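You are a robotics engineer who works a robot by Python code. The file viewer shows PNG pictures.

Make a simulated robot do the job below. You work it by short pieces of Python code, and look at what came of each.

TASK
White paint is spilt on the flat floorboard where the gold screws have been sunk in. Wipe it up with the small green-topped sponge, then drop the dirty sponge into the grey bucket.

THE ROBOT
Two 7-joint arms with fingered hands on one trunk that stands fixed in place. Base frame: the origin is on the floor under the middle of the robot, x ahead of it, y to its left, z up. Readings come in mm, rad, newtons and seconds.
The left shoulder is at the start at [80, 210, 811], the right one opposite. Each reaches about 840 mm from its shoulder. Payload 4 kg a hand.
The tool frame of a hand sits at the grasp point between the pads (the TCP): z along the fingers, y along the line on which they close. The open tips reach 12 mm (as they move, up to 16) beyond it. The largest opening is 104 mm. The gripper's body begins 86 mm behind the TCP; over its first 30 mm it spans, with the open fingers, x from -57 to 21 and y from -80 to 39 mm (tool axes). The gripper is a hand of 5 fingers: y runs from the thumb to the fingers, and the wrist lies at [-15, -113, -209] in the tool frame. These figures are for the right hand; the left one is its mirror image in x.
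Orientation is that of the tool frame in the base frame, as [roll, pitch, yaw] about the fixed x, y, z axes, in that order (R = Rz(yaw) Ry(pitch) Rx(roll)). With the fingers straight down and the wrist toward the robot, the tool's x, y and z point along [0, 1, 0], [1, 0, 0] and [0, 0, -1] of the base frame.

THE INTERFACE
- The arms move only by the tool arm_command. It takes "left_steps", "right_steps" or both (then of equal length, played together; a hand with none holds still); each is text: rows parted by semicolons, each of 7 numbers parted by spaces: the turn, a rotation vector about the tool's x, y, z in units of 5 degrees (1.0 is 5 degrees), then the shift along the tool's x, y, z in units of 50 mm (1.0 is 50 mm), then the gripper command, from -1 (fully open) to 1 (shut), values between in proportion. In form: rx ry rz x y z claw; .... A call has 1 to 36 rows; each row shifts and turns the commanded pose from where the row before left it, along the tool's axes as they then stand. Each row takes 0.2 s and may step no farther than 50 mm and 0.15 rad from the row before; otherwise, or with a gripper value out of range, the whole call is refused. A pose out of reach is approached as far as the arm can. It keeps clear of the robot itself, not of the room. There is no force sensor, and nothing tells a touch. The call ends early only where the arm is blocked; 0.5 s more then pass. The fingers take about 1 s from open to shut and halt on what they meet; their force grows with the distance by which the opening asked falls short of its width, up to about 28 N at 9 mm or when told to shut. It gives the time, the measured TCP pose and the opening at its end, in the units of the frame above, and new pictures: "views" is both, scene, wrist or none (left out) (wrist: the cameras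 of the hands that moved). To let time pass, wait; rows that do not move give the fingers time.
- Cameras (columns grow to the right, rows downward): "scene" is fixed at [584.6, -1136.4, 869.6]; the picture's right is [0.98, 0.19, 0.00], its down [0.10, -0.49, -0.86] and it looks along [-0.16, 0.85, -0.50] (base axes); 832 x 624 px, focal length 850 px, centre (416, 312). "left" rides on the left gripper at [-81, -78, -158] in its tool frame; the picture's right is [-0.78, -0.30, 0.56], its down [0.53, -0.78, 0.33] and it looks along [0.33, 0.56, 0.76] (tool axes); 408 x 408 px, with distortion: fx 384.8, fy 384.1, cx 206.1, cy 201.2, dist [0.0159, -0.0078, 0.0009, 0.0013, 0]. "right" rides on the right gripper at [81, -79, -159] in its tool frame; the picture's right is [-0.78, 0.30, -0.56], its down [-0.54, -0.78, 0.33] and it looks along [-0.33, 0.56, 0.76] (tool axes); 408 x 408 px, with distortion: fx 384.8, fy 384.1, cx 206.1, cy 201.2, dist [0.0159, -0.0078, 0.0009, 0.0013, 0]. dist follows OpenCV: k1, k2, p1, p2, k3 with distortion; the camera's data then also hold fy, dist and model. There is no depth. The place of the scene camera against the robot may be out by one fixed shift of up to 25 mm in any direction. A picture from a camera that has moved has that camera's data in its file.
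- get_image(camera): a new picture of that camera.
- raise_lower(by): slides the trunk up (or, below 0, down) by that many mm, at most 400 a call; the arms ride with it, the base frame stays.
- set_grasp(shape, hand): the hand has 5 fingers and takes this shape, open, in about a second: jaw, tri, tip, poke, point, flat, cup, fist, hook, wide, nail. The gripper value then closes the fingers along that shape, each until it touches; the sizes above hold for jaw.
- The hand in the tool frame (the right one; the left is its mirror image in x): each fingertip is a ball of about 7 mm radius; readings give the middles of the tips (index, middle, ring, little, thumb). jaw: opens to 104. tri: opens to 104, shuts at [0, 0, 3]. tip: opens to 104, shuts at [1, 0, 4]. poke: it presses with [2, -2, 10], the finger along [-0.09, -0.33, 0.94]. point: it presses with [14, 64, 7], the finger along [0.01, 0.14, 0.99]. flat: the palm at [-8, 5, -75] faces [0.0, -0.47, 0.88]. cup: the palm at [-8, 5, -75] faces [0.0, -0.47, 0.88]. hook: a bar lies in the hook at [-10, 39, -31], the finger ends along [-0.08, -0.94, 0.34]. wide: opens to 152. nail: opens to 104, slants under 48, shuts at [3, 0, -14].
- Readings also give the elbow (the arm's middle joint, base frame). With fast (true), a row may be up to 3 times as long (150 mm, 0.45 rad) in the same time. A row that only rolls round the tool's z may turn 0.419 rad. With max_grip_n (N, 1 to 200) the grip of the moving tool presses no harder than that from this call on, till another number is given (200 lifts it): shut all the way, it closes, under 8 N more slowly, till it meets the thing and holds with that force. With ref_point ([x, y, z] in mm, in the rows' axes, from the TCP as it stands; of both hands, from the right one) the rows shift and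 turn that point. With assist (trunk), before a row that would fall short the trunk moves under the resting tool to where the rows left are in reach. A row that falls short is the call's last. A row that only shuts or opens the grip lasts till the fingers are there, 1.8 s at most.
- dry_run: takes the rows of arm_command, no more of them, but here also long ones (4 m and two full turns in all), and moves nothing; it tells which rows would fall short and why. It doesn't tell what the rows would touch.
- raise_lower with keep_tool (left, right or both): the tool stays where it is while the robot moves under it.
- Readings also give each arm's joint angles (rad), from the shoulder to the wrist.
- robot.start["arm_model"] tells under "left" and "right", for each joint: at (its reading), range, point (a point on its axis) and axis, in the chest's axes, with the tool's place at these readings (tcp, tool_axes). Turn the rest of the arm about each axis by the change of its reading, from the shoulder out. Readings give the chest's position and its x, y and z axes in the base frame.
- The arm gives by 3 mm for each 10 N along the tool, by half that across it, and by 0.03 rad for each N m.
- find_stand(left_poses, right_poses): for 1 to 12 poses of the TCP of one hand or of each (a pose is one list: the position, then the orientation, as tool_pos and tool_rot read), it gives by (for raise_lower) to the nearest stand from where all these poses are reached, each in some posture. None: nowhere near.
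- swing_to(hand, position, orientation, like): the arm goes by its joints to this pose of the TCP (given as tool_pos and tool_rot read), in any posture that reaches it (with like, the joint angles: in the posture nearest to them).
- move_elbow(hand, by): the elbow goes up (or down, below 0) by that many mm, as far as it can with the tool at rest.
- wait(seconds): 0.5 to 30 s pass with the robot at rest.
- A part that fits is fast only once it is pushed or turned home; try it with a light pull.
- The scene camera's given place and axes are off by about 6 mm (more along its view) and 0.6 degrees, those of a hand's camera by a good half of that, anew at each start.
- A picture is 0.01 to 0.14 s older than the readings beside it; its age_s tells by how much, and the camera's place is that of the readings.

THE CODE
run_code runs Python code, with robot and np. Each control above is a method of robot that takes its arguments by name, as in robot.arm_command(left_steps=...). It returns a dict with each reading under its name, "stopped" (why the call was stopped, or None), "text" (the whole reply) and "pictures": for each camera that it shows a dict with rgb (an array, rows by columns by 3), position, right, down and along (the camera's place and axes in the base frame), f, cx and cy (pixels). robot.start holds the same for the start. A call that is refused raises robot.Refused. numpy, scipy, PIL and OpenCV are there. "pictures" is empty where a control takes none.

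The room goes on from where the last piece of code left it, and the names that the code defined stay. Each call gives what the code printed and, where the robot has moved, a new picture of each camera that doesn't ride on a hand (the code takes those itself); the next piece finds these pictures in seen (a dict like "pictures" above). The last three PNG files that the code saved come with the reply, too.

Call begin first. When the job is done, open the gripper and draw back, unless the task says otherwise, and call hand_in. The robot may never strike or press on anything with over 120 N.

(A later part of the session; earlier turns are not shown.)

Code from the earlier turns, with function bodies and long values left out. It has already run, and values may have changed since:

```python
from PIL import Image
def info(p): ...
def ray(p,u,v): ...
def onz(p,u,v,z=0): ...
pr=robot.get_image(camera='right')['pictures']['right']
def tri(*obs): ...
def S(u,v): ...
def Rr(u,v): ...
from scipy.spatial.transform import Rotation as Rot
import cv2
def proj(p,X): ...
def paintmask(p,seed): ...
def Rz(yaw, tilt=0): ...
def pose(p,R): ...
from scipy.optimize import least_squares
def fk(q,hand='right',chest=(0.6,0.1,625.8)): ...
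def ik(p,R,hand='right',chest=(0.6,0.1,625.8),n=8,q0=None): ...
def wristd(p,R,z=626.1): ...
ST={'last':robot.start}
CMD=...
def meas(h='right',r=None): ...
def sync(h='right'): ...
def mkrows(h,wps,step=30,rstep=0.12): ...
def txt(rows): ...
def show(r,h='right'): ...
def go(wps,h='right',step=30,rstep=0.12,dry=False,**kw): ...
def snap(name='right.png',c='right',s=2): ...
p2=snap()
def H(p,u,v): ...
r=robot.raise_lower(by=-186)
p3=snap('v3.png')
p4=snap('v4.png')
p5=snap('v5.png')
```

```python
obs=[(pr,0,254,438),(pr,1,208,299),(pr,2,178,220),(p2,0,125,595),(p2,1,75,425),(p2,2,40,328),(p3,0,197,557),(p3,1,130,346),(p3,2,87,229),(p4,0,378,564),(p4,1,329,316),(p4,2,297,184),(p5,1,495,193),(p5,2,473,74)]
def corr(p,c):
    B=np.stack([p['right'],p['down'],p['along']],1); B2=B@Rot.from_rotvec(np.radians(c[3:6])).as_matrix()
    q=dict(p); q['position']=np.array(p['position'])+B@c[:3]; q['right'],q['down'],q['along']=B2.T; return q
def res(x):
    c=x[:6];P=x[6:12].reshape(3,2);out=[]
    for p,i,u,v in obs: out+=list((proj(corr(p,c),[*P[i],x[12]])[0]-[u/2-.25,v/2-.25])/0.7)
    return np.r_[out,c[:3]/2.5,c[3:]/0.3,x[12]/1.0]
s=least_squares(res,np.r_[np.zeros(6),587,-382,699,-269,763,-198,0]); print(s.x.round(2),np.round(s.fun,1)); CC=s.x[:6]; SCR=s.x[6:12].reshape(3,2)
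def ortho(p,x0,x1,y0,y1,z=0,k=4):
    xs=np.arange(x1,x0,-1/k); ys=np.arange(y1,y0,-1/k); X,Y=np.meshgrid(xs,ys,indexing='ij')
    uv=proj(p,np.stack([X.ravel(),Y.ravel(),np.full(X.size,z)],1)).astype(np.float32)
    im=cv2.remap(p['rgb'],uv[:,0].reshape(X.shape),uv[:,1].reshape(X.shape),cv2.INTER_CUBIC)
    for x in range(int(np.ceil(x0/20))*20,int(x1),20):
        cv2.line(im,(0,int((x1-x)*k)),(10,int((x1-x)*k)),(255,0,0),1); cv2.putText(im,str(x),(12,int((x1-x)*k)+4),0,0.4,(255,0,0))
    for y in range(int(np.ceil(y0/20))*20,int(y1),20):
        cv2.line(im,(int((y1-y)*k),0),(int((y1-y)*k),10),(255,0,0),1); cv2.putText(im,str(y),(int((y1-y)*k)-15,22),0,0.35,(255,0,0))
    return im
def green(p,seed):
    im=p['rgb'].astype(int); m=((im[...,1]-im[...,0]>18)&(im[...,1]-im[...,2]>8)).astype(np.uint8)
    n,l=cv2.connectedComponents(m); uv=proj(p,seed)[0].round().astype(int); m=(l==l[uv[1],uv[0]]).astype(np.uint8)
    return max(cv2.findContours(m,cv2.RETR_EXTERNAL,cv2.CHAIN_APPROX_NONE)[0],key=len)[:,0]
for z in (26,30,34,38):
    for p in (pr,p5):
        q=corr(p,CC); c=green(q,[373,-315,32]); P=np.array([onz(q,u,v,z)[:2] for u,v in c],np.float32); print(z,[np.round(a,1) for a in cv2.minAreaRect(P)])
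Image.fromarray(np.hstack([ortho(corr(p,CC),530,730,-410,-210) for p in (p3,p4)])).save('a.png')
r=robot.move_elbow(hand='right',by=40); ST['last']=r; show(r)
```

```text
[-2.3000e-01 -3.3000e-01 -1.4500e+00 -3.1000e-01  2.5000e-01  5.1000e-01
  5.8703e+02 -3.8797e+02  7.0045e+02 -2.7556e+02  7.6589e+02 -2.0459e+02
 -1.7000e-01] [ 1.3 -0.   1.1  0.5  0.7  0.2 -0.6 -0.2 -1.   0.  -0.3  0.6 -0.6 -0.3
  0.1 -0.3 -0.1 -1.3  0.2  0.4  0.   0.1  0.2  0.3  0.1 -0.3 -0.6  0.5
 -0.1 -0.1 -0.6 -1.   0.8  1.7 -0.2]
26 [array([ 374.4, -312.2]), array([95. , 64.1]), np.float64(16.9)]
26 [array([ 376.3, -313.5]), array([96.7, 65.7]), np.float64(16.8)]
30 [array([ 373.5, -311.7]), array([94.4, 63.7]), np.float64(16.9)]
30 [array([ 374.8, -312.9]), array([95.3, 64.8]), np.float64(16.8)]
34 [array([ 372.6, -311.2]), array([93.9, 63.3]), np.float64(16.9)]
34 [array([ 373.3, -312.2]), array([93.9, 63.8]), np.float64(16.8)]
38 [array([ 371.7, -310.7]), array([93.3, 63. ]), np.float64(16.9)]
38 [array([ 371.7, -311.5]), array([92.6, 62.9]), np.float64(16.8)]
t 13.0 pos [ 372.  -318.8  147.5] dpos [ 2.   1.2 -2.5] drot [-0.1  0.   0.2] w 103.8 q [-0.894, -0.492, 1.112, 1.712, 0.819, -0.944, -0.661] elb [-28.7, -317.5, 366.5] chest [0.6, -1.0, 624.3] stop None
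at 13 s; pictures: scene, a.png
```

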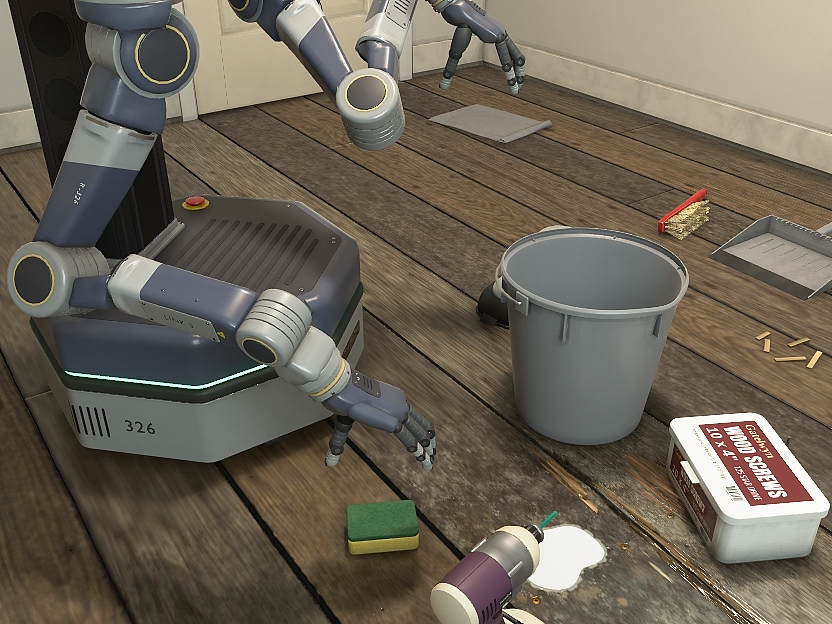

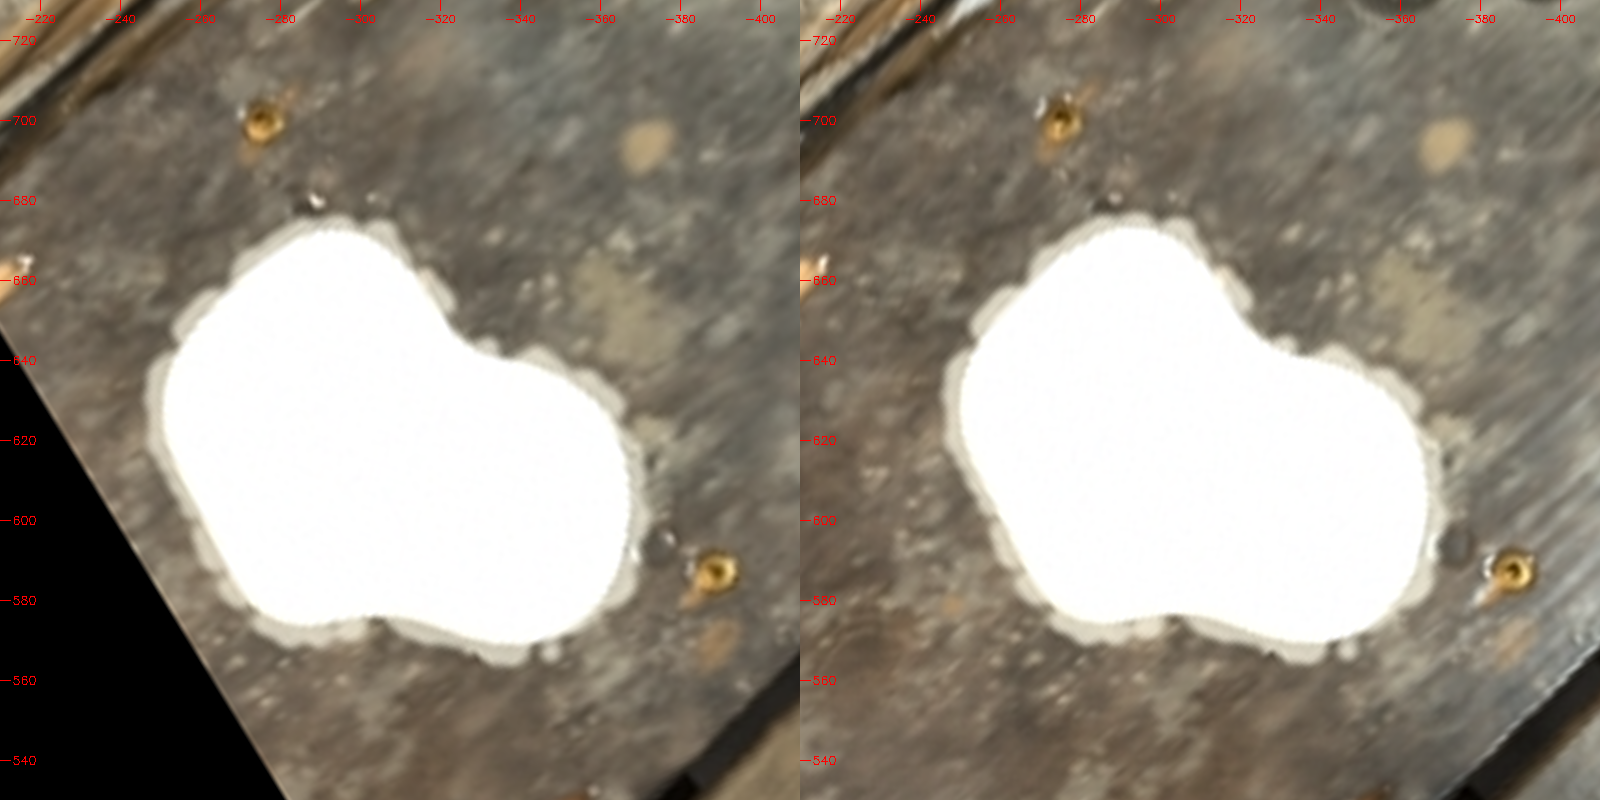

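```python
r=robot.set_grasp(shape='wide',hand='right'); ST['last']=r; print(r['right_fingertips'],r['right_width'])
RG=Rz(17,4)
r=go([((371,-307.5,70),RG,-0.62)],step=20)
print(r['right_fingertips'])
def tips(r=None):
    r=r or ST['last']; p,R=meas('right',r); return (np.array(r['right_fingertips'])@R.T+p).round(1)
print(tips())
p6=snap()
```

```text
[[5.8, 83.4, -13.1], [-11.1, 80.9, -12.2], [-27.9, 80.6, -12.3], [-44.2, 72.7, -31.8], [0.5, -82.9, -15.9]] 149.3
t 15.4 pos [ 372.1 -306.    69.8] dpos [ 1.1  1.5 -0.2] drot [-0.2  0.   0.3] w 123.9 q [-0.826, -0.454, 0.948, 1.459, 0.962, -0.642, -0.881] elb [-28.1, -303.7, 360.2] chest [0.6, -0.9, 624.3] stop None
[[5.9, 66.3, -2.0], [-11.0, 67.8, -1.7], [-27.5, 69.5, -4.8], [-42.6, 66.1, -26.3], [-0.1, -65.9, -2.8]]
[[ 433.4 -280.8   76.3]
 [ 439.8 -296.5   76.2]
 [ 446.2 -311.8   79.4]
 [ 446.  -327.6  100.7]
 [ 309.2 -325.7   68.1]]
at 15 s; pictures: scene, right.png
```

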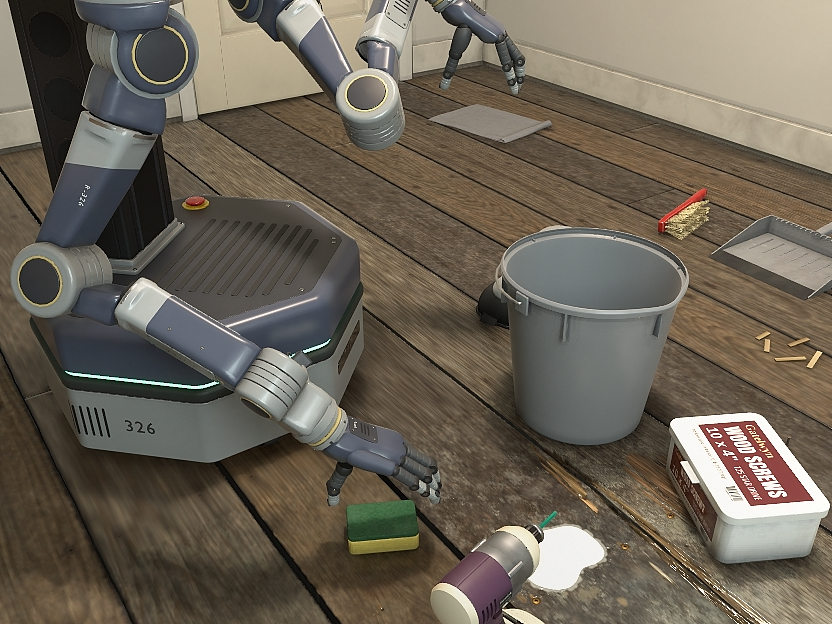

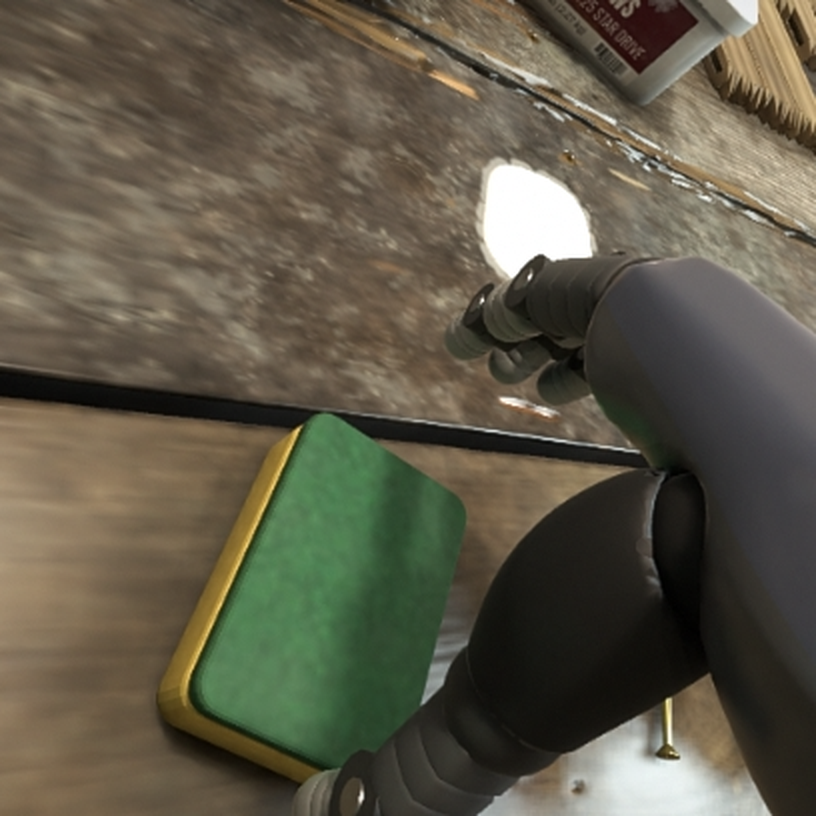

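```python
q=corr(p6,CC)
for z in (31,34): print(z,[onz(*H(q,u,v),z)[:2].round(1) for u,v in [(322,413),(466,515),(195,705),(400,458),(250,555),(445,610),(260,745)]])
r=go([((371,-308,21),RG)],step=12)
print(tips()); p7=snap()
```

```text
31 [array([ 410.2, -273.2]), array([ 425. , -332.6]), array([ 321.2, -299.7]), array([ 420.9, -302.1]), array([ 358.8, -285.7]), array([ 392.1, -343.6]), array([ 324.8, -319. ])]
34 [array([ 407.9, -272.9]), array([ 422.4, -331.4]), array([ 320.2, -299. ]), array([ 418.4, -301.4]), array([ 357.3, -285.2]), array([ 390. , -342.2]), array([ 323.8, -318. ])]
t 16.8 pos [ 371.3 -308.9   19.7] dpos [ 0.3 -0.9 -1.3] drot [-0.1  0.2  0.3] w 122.9 q [-0.92, -0.394, 1.016, 1.243, 1.114, -0.546, -1.093] elb [-8.6, -299.0, 355.7] chest [0.7, -0.9, 624.8] stop None
[[ 434.6 -282.9   27.2]
 [ 440.7 -298.7   26.7]
 [ 445.4 -314.6   29. ]
 [ 445.3 -330.5   50.3]
 [ 305.3 -329.4   18.5]]
at 17 s; pictures: scene, right.png
```

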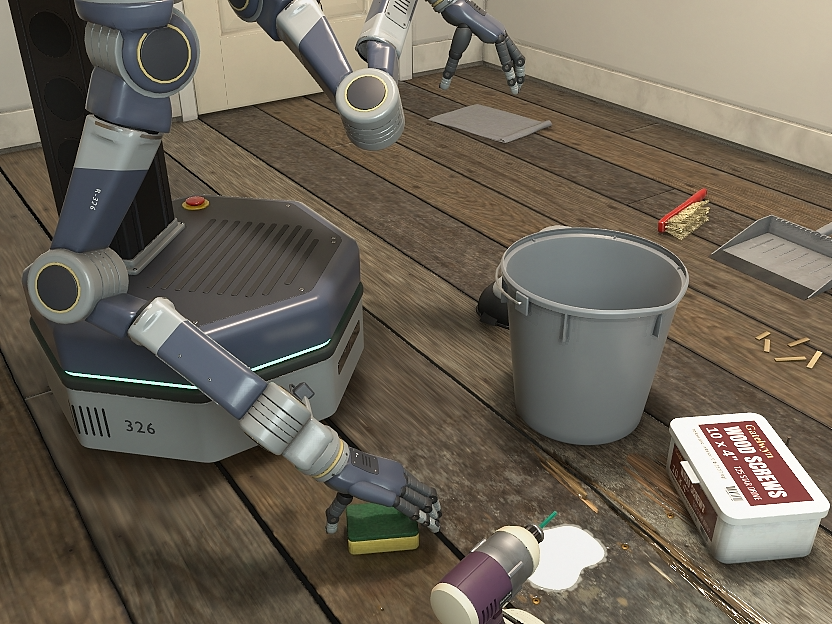

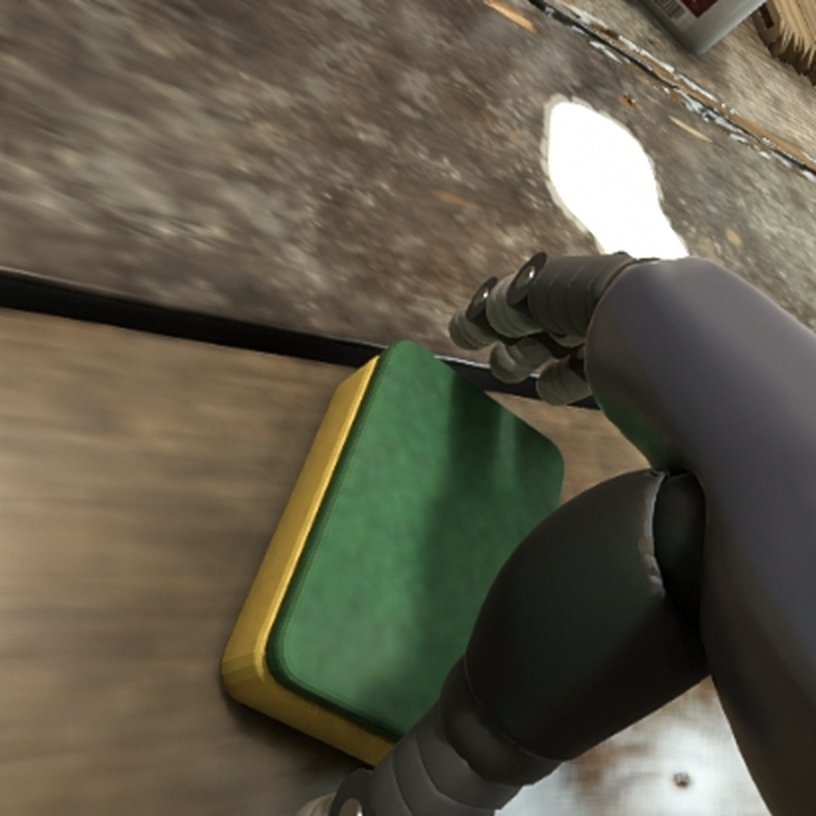

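```python
r=go([(None,None,-0.36)]); print(r['right_fingertips'])
r=go([(None,None,-0.2),(None,None,0.1),(None,None,1.0)]); print(r['right_fingertips']); print(tips())
p8=snap()
```

```text
t 18.0 pos [ 371.4 -309.    20.1] dpos [ 0.4 -1.  -0.9] drot [-0.1  0.2  0.3] w 104.2 q [-0.918, -0.396, 1.016, 1.246, 1.112, -0.546, -1.091] elb [-8.9, -300.1, 352.0] chest [0.7, -0.9, 624.8] stop None
[[5.0, 57.9, 2.4], [-10.8, 58.4, 3.7], [-26.8, 58.7, 1.2], [-42.1, 56.9, -18.7], [-0.1, -60.2, 2.7]]
t 19.1 pos [ 371.3 -309.    20. ] dpos [ 0.3 -1.  -1. ] drot [-0.1  0.2  0.3] w 78.4 q [-0.918, -0.394, 1.016, 1.244, 1.11, -0.546, -1.091] elb [-8.9, -300.1, 352.0] chest [0.7, -0.9, 624.8] stop None
[[6.3, 43.4, 3.9], [-10.4, 43.3, 3.3], [-27.1, 42.7, 1.4], [-42.7, 36.3, -11.6], [0.2, -54.4, 2.0]]
[[ 411.  -290.    19. ]
 [ 415.9 -306.    19.5]
 [ 420.1 -322.2   21.4]
 [ 417.9 -339.2   34. ]
 [ 319.5 -324.9   14.4]]
at 19 s; pictures: scene, right.png
```

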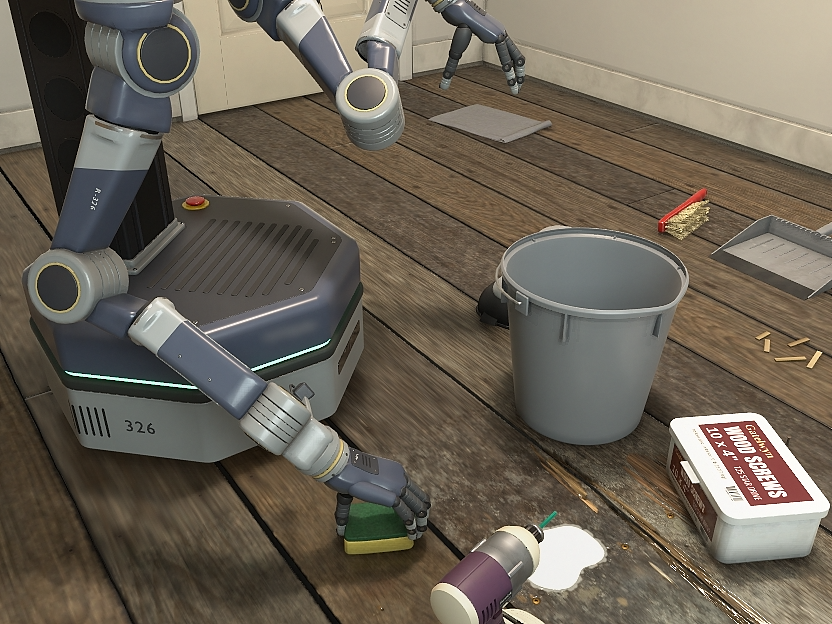

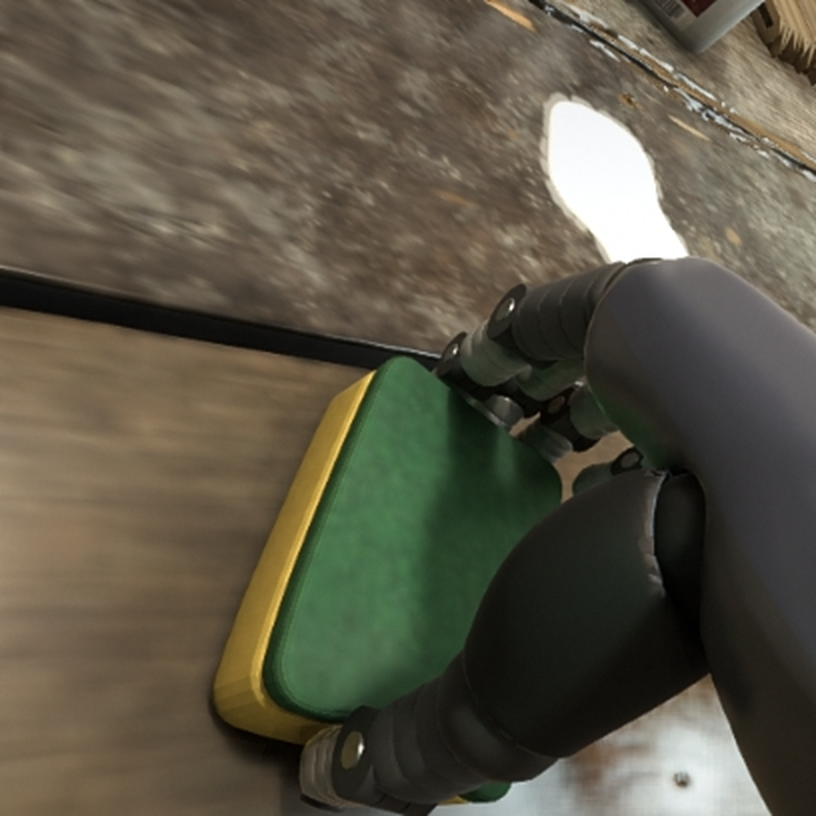

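```python
PG,RGm=meas()
def sp_in_tool(p,r=None):
    # green-top outline in the tool frame, assuming the top plane as at the grasp
    P,R=meas('right',r); q=corr(p,CC); im=p['rgb'].astype(int)
    m=((im[...,1]-im[...,0]>14)&(im[...,1]-im[...,2]>5)).astype(np.uint8)
    n,l=cv2.connectedComponents(m); m=(l==l[290,190]).astype(np.uint8)
    return m
m8=sp_in_tool(p8)
q=corr(p8,CC); print([ (RGm.T@(onz(*H(q,u,v),34)-PG)).round(1) for u,v in [(400,356),(430,372),(545,457),(560,490),(320,540),(275,690),(320,717),(500,798)]])
r=go([((371,-308,60),RG)],step=10); print(r['right_fingertips'])
p9=snap(); m9=sp_in_tool(p9); print(m8.sum(),m9.sum(),(m8^m9).sum())
```

```text
[array([ 23.8,  39.9, -11.4]), array([ 14.2,  41.4, -11.3]), array([-28. ,  39.9, -11.4]), array([-35.2,  32.9, -11.9]), array([ 26.9, -16.4, -15.1]), array([ 24.9, -47.8, -17.2]), array([ 14.2, -48.7, -17.2]), array([-32.2, -47.9, -17.2])]
t 20.6 pos [ 370.2 -309.8   59. ] dpos [-0.8 -1.8 -1. ] drot [-0.1  0.2  0.3] w 69.4 q [-0.853, -0.45, 0.969, 1.412, 0.998, -0.62, -0.923] elb [-23.9, -306.0, 361.2] chest [0.7, -0.9, 624.8] stop None
[[5.4, 32.5, 4.1], [-11.2, 30.0, 4.8], [-28.0, 27.2, 1.2], [-42.8, 9.5, -12.2], [0.2, -58.5, 2.5]]
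14401 14446 3323
at 21 s; pictures: scene, right.png
```

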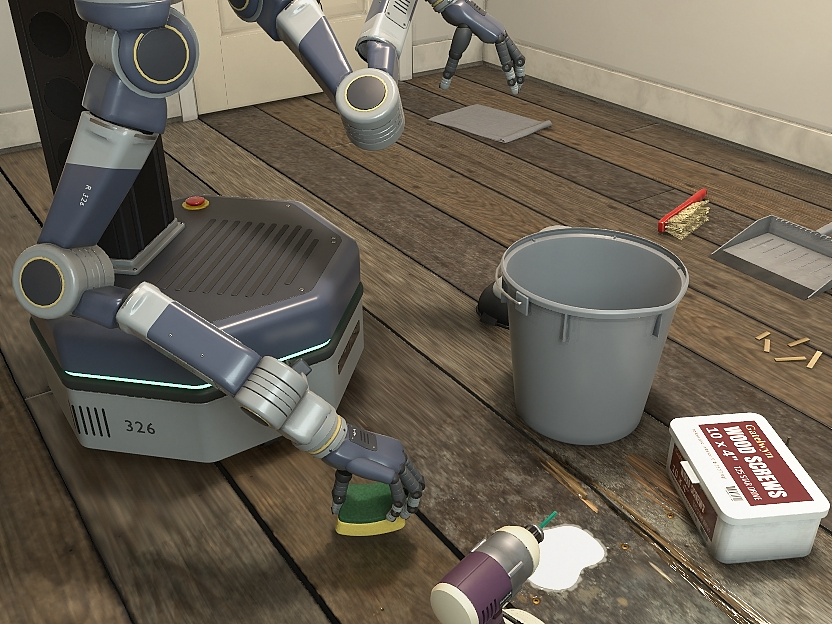

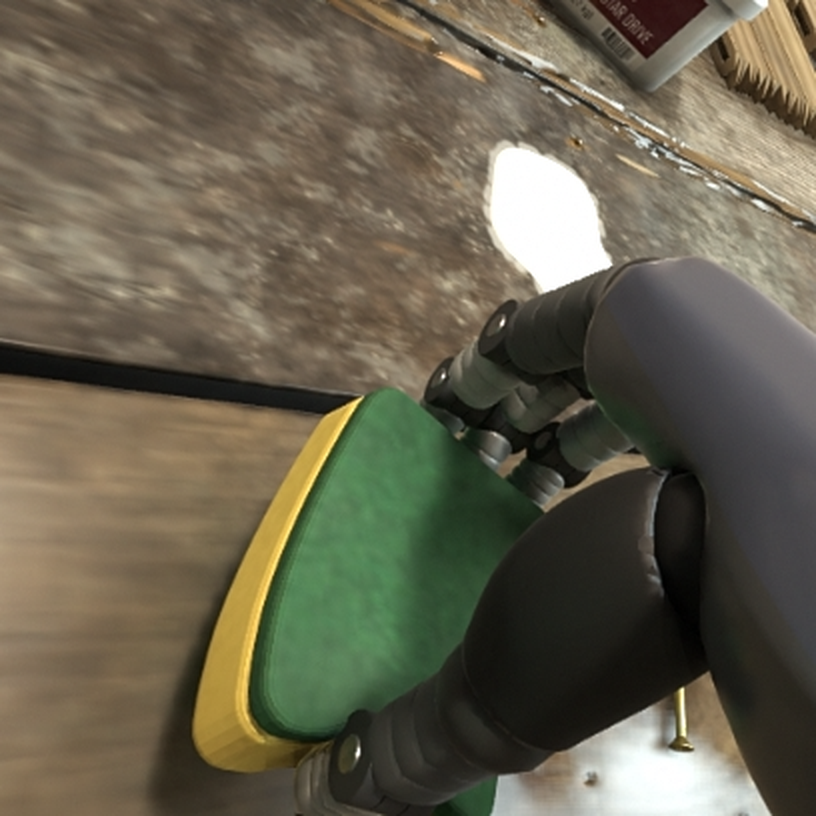

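```python
r=go([((372,-308,23),RG)],step=10); print(r['right_fingertips'])
def claw(w): return 1-2*w/152
r=go([(None,None,claw(80)),(None,None),(None,None),(None,None)]); print(r['right_fingertips']); print(tips())
p9=snap()
Image.fromarray(robot.get_image(camera='scene')['pictures']['scene']['rgb']).crop((300,440,460,580)).resize((960,840),Image.LANCZOS).save('a.png')
```

```text
t 22.4 pos [ 372.2 -308.9   22.1] dpos [ 0.2 -0.9 -0.9] drot [-0.1  0.3  0.3] w 55.7 q [-0.932, -0.4, 1.021, 1.253, 1.098, -0.548, -1.065] elb [-7.3, -302.3, 353.4] chest [0.6, -0.8, 624.4] stop None
[[5.9, 21.1, 3.5], [-11.1, 13.9, 3.4], [-27.5, 17.4, 0.8], [-41.8, 17.6, -12.2], [2.0, -40.5, 4.8]]
t 24.6 pos [ 372.5 -308.8   21.6] dpos [ 0.5 -0.8 -1.4] drot [-0.1  0.2  0.2] w 76.4 q [-0.93, -0.4, 1.021, 1.251, 1.107, -0.546, -1.075] elb [-7.3, -302.3, 353.4] chest [0.6, -0.9, 624.3] stop None
[[6.2, 45.1, 4.0], [-10.7, 42.8, 2.4], [-27.8, 41.1, 0.2], [-41.0, 39.6, -12.0], [0.2, -47.9, 2.6]]
[[ 413.9 -289.5   20.6]
 [ 416.6 -306.3   22.1]
 [ 419.9 -323.2   24.1]
 [ 421.6 -336.5   36.2]
 [ 326.9 -322.7   15.8]]
at 25 s; pictures: scene, right.png, a.png
```

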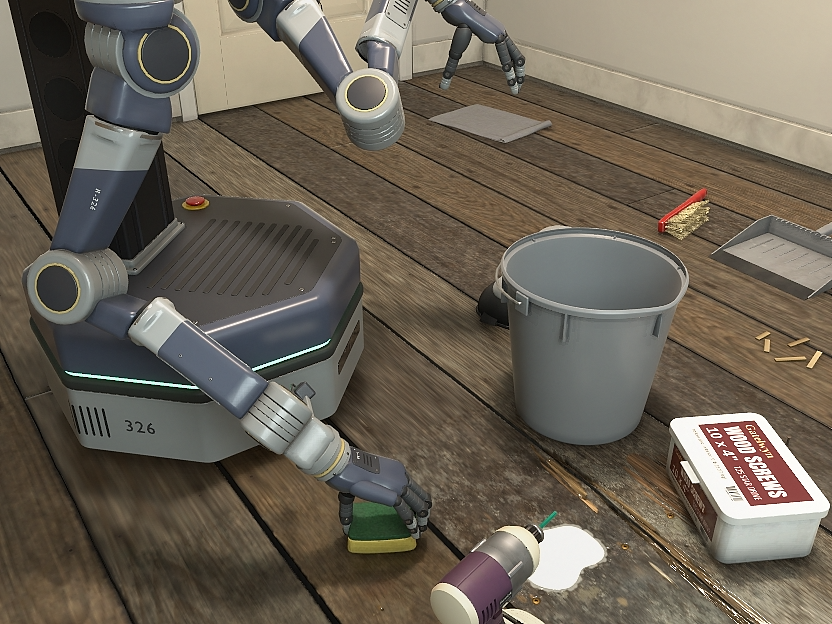

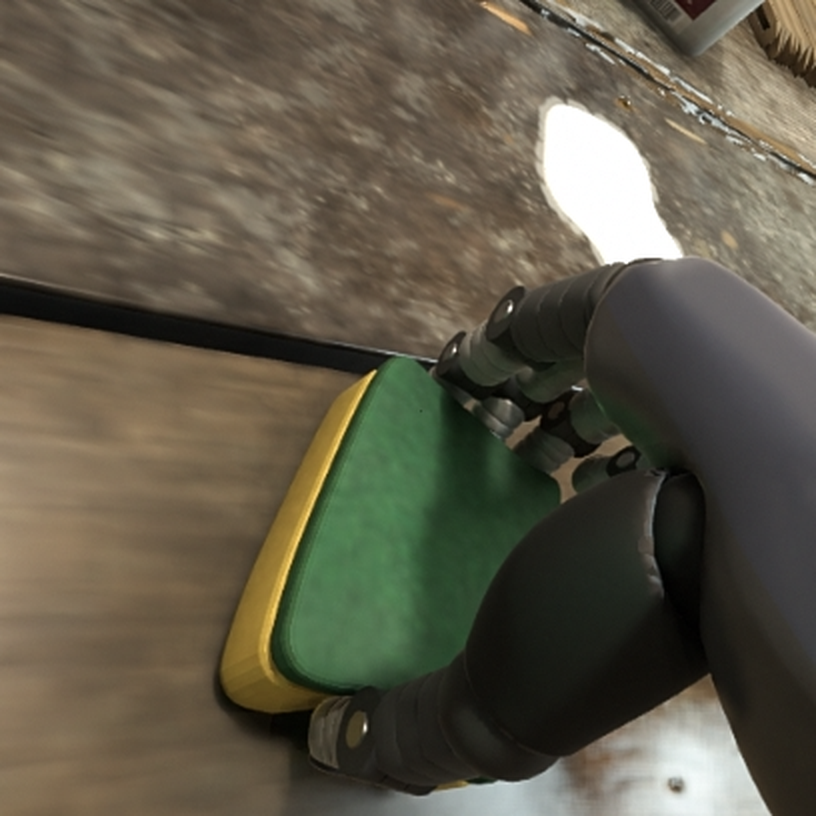

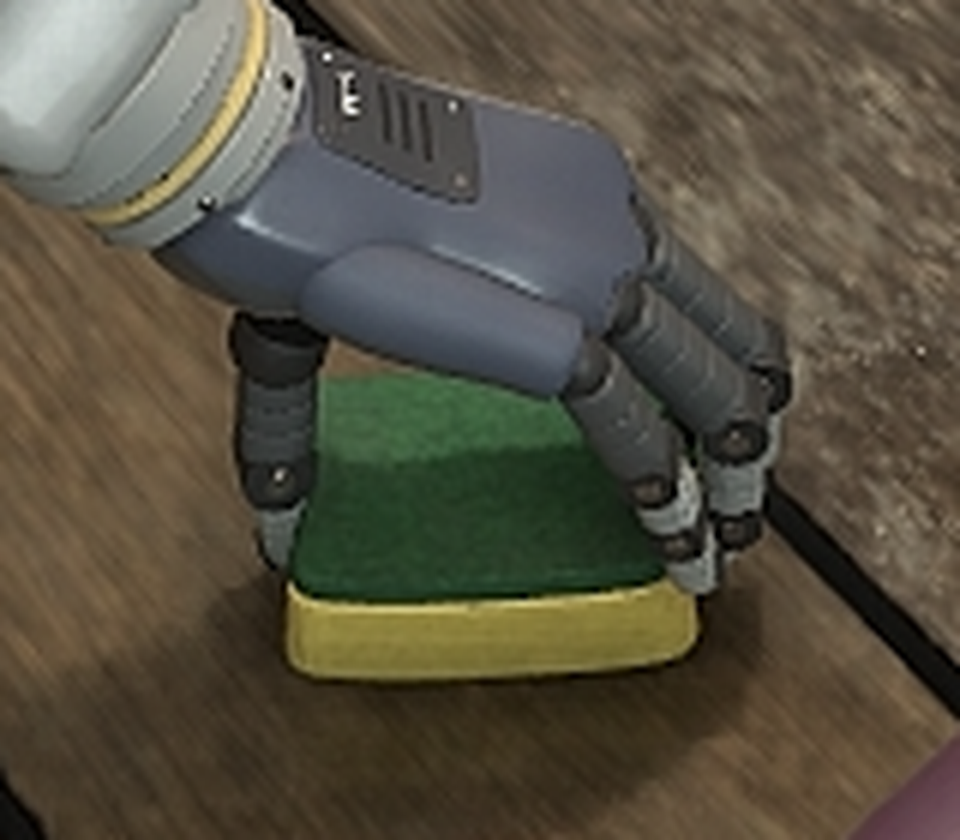

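```python
r=go([((372,-308,65),RG)],step=12); print(r['right_fingertips'])
RW=Rz(-12,4)
r=go([((480,-305,80),Rz(0,4)),((612,-303,60),RW)],step=25); print(r['right_fingertips'])
p10=snap()
def crop(name='a.png',box=(480,440,720,620),k=5):
    p=robot.get_image(camera='scene')['pictures']['scene']; im=Image.fromarray(p['rgb']).crop(box); im.resize((im.width*k,im.height*k),Image.LANCZOS).save(name); return p
crop()
```

```text
t 26.0 pos [ 373.1 -308.    63.8] dpos [ 1.1  0.  -1.2] drot [-0.1  0.2  0.4] w 74.2 q [-0.862, -0.454, 0.974, 1.429, 0.983, -0.628, -0.897] elb [-23.9, -308.7, 362.3] chest [0.7, -0.9, 624.3] stop None
[[6.3, 46.4, 3.2], [-10.7, 42.8, 2.4], [-28.4, 40.1, -0.6], [-41.0, 39.6, -12.0], [1.5, -47.6, 1.9]]
t 28.8 pos [ 615.1 -303.5   62.1] dpos [ 3.1 -0.5  2.1] drot [-0.1  0.   0.2] w 74.2 q [-0.253, 0.71, 1.312, 0.693, -0.29, -0.433, -0.716] elb [258.6, -143.5, 394.9] chest [0.6, -0.2, 625.4] stop None
[[6.3, 46.4, 3.2], [-10.7, 42.8, 2.4], [-28.4, 40.1, -0.6], [-41.0, 39.6, -12.0], [1.5, -47.6, 1.9]]
at 29 s; pictures: scene, right.png, a.png
```

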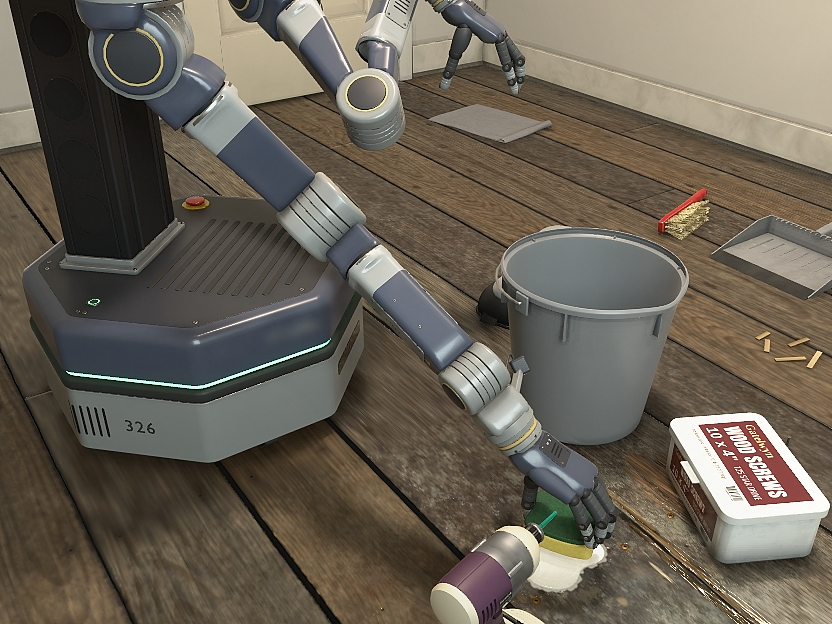

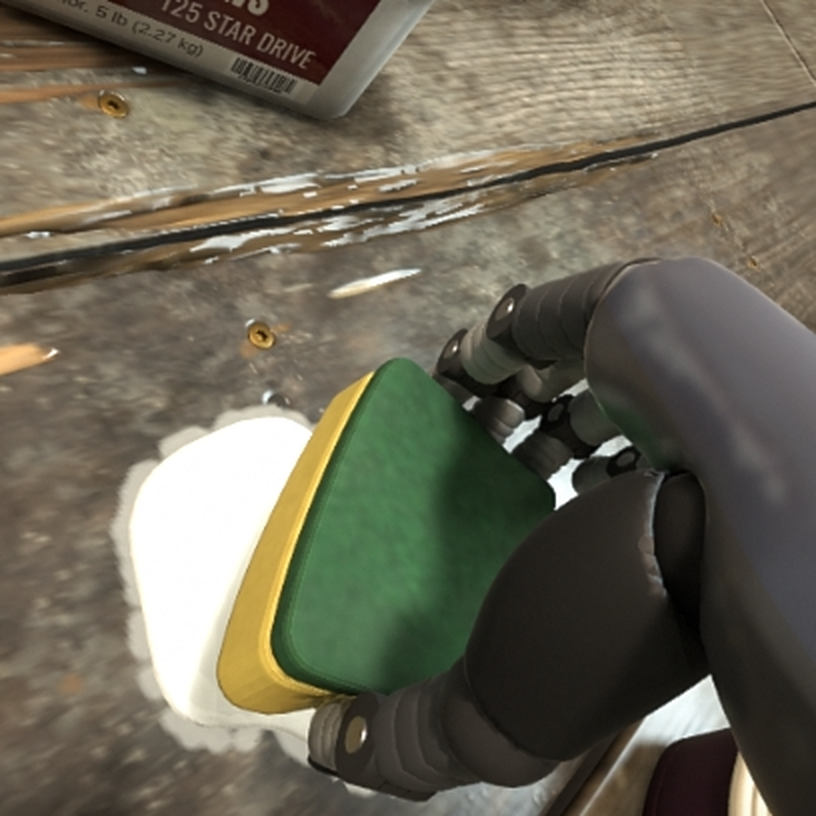

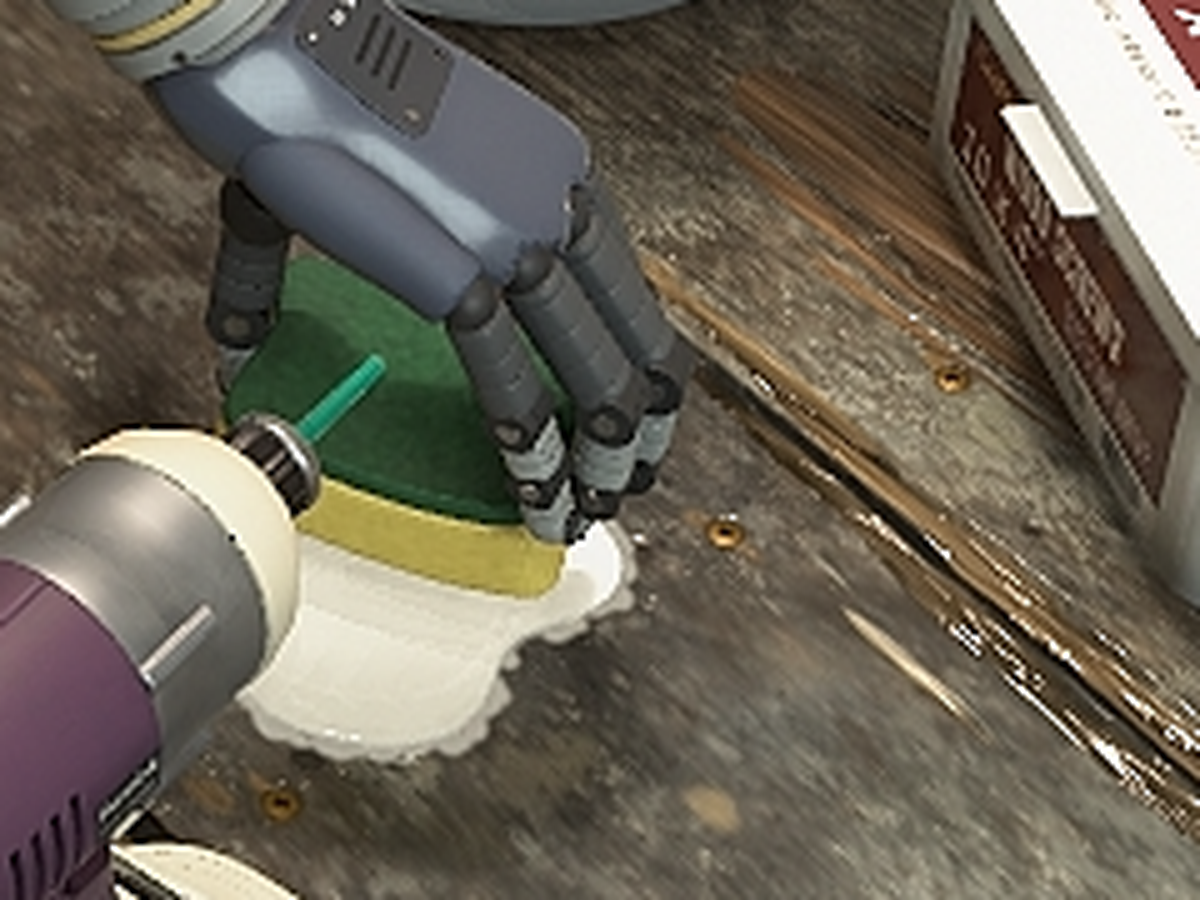

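```python
Image.fromarray(ortho(corr(p10,CC),530,730,-410,-210)).save('o0.png')
r=go([((618,-303,35),RW),((618,-303,25),),((618,-303,18),),(None,),(None,)],step=12); print(tips())
pa=snap('a.png')
r=go([((620,-288,18),),((616,-318,18),),((618,-303,18),)],step=8); print(tips())
r=go([((618,-303,60),),((560,-340,130),)],step=20)
pb=snap('b.png'); Image.fromarray(np.hstack([ortho(corr(p,CC),530,730,-410,-210) for p in (p10,pb)])).save('o.png')
```

```text
t 30.3 pos [ 619.9 -301.8   21.3] dpos [1.9 1.2 3.3] drot [-0.1 -0.   0.1] w 74.2 q [-0.061, 0.733, 1.265, 0.382, -0.363, -0.237, -0.721] elb [275.2, -180.0, 400.0] chest [0.5, -0.2, 625.4] stop None
[[ 666.7 -305.2   21.4]
 [ 659.6 -321.1   21.9]
 [ 653.1 -337.8   24.8]
 [ 649.3 -349.9   36.1]
 [ 573.9 -290.6   16. ]]
t 33.0 pos [ 619.7 -304.4   18.3] dpos [ 1.7 -1.4  0.3] drot [-0.1 -0.  -0. ] w 74.1 q [-0.04, 0.73, 1.241, 0.36, -0.358, -0.225, -0.714] elb [271.9, -185.9, 400.1] chest [0.5, -0.2, 625.4] stop None
[[ 666.5 -307.9   18.4]
 [ 659.4 -323.8   18.9]
 [ 652.9 -340.5   21.8]
 [ 649.  -352.5   33.1]
 [ 573.7 -294.    12.9]]
t 35.1 pos [ 561.6 -339.7  128.4] dpos [ 1.6  0.3 -1.6] drot [-0.   0.1  0.2] w 74.1 q [-0.452, 0.595, 1.36, 1.189, -0.108, -0.784, -0.77] elb [217.9, -119.0, 373.6] chest [0.5, -0.2, 625.3] stop None
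at 35 s; pictures: scene, a.png, b.png, o.png
```

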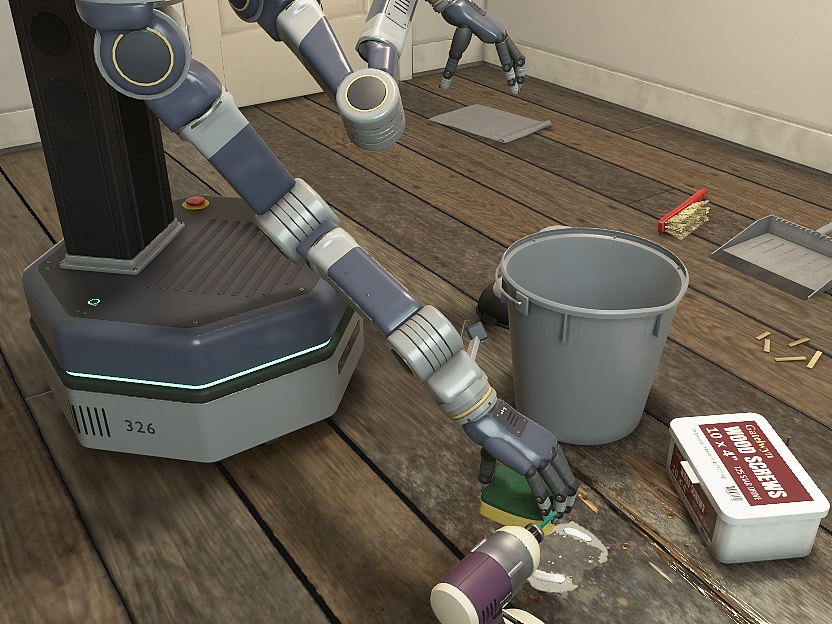

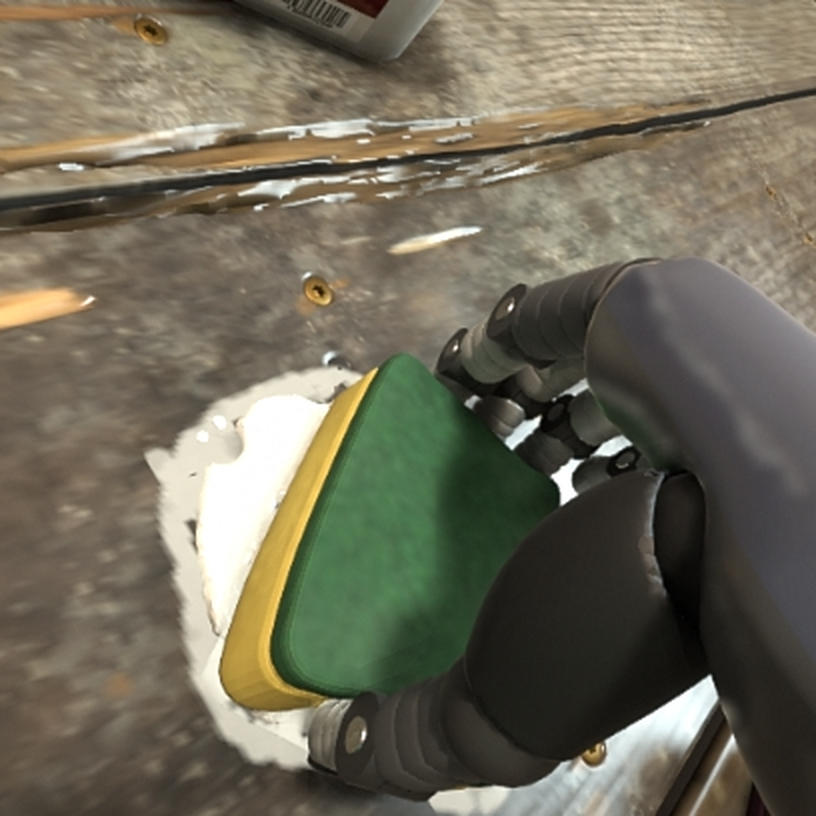

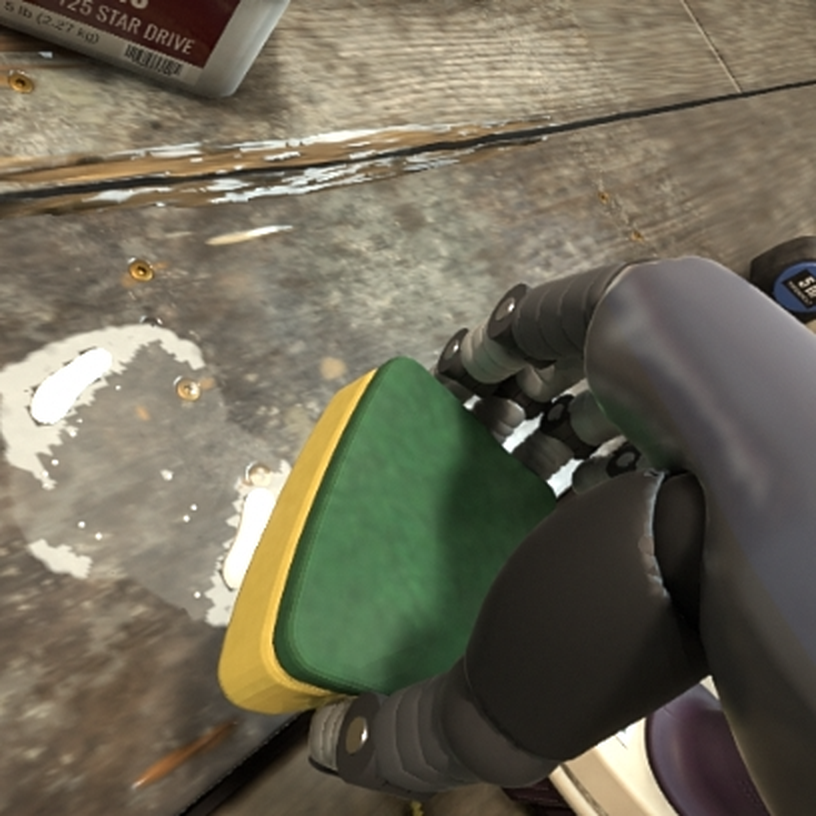

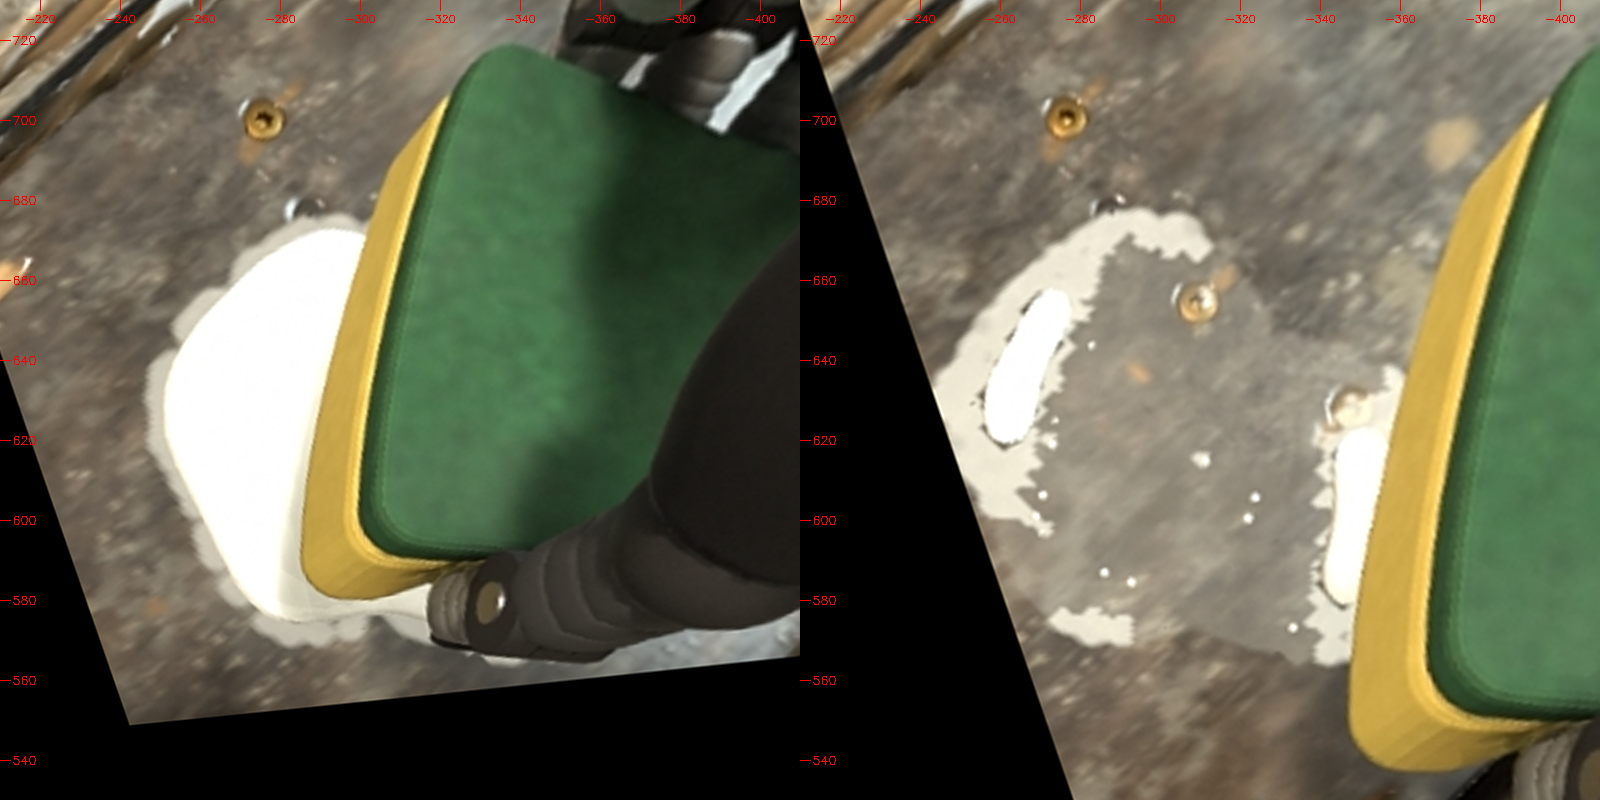

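```python
for p in [(620,-304,18),(630,-295,18),(634,-295,18),(638,-295,18),(634,-270,18),(630,-255,18),(615,-350,18),(625,-330,18)]:
    print(p,[wristd(p,Rz(y,t),625.4).round(1) for y,t in [(-12,4),(-16,4),(-16,6)]])
print(np.linalg.norm(fk([0,.7,0,.035,0,0,0])[2][5]-fk([0,.7,0,.035,0,0,0])[2][1]), wristd((650,-280,22),Rz(-8,8)))
RW=Rz(-14,4)
go([((625,-262,50),RW),((625,-262,18),),((633,-275,18),),((634,-297,18),),((620,-330,18),),((606,-352,18),),((590,-345,18),),((595,-275,18),)],step=15,dry=True)
```

```text
(620, -304, 18) [np.float64(585.5), np.float64(585.1), np.float64(583.4)]
(630, -295, 18) [np.float64(591.4), np.float64(591.1), np.float64(589.4)]
(634, -295, 18) [np.float64(594.2), np.float64(594.0), np.float64(592.2)]
(638, -295, 18) [np.float64(597.1), np.float64(596.9), np.float64(595.1)]
(634, -270, 18) [np.float64(591.7), np.float64(591.8), np.float64(590.1)]
(630, -255, 18) [np.float64(587.7), np.float64(588.1), np.float64(586.4)]
(615, -350, 18) [np.float64(590.2), np.float64(589.2), np.float64(587.4)]
(625, -330, 18) [np.float64(593.2), np.float64(592.5), np.float64(590.6)]
599.2604674179788 598.8667987221479
every row is in reach
right fingertips at the last pose, as now bent (base frame): [[643.0, -280.0, 17.0], [636.0, -296.0, 18.0], [629.0, -312.0, 21.0], [624.0, -325.0, 33.0], [550.0, -263.0, 12.0]]
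at 35 s; pictures: scene
```

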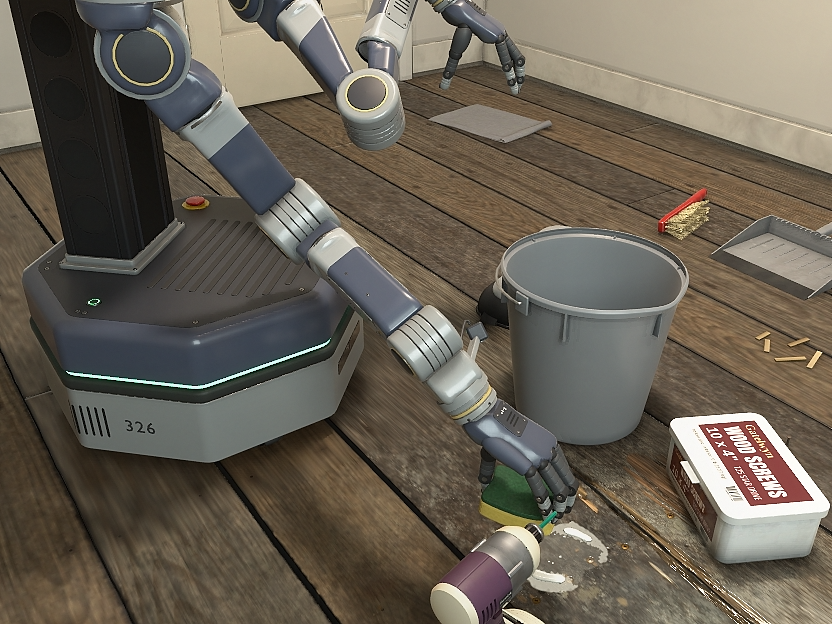

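```python
r=go([((600,-290,80),RW),((626,-254,40),)],step=25)
r=go([((626,-254,18),),(None,),(None,),((632,-270,18),),((634,-297,18),),((624,-322,18),),(None,)],step=7); print(tips())
r=go([((620,-322,38),),((603,-350,38),),((603,-350,18),),(None,),(None,),((596,-330,18),),((596,-275,18),)],step=7); print(tips())
def look(nm='o.png'):
    r=go([(CMD['right'][0]+[0,0,40],),((530,-305,150),Rz(12,4))],step=25)
    p=snap('b.png'); Image.fromarray(ortho(corr(p,CC),510,730,-420,-200)).save(nm); return p
pb=look()
```

```text
t 37.0 pos [ 629.2 -252.7   40.9] dpos [3.2 1.3 0.9] drot [0.2 0.2 0.5] w 74.4 q [-0.288, 0.766, 1.436, 0.524, -0.66, -0.258, -0.426] elb [274.3, -131.6, 404.4] chest [0.6, -0.1, 625.2] stop None
t 40.7 pos [ 626.4 -322.1   18.6] dpos [ 2.4 -0.1  0.6] drot [ 0.2 -0.1  0.4] w 74.4 q [0.051, 0.798, 1.501, 0.257, -0.593, -0.173, -0.782] elb [300.1, -201.4, 413.4] chest [0.6, -0.2, 625.6] stop None
[[ 673.1 -326.9   18.7]
 [ 665.6 -342.6   19.2]
 [ 658.6 -359.1   21.9]
 [ 654.3 -371.1   33.2]
 [ 580.1 -310.4   13.7]]
t 46.1 pos [ 598.6 -275.5   18. ] dpos [ 2.6 -0.5  0. ] drot [-0.2 -0.2  0.3] w 74.3 q [-0.288, 0.728, 1.583, 0.567, -0.307, -0.236, -0.895] elb [266.3, -131.6, 404.4] chest [0.4, 0.0, 625.2] stop None
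[[ 645.3 -280.4   18.2]
 [ 637.7 -296.1   18.8]
 [ 630.7 -312.6   21.6]
 [ 626.4 -324.5   33. ]
 [ 552.  -264.1   12.8]]
t 48.0 pos [ 532.6 -304.8  151.1] dpos [2.6 0.2 1.1] drot [-0.  -0.2  0.1] w 74.3 q [-0.492, 0.609, 1.468, 1.328, 0.08, -1.133, -1.276] elb [223.6, -111.3, 381.3] chest [0.5, -0.2, 625.4] stop None
at 48 s; pictures: scene, b.png, o.png
```

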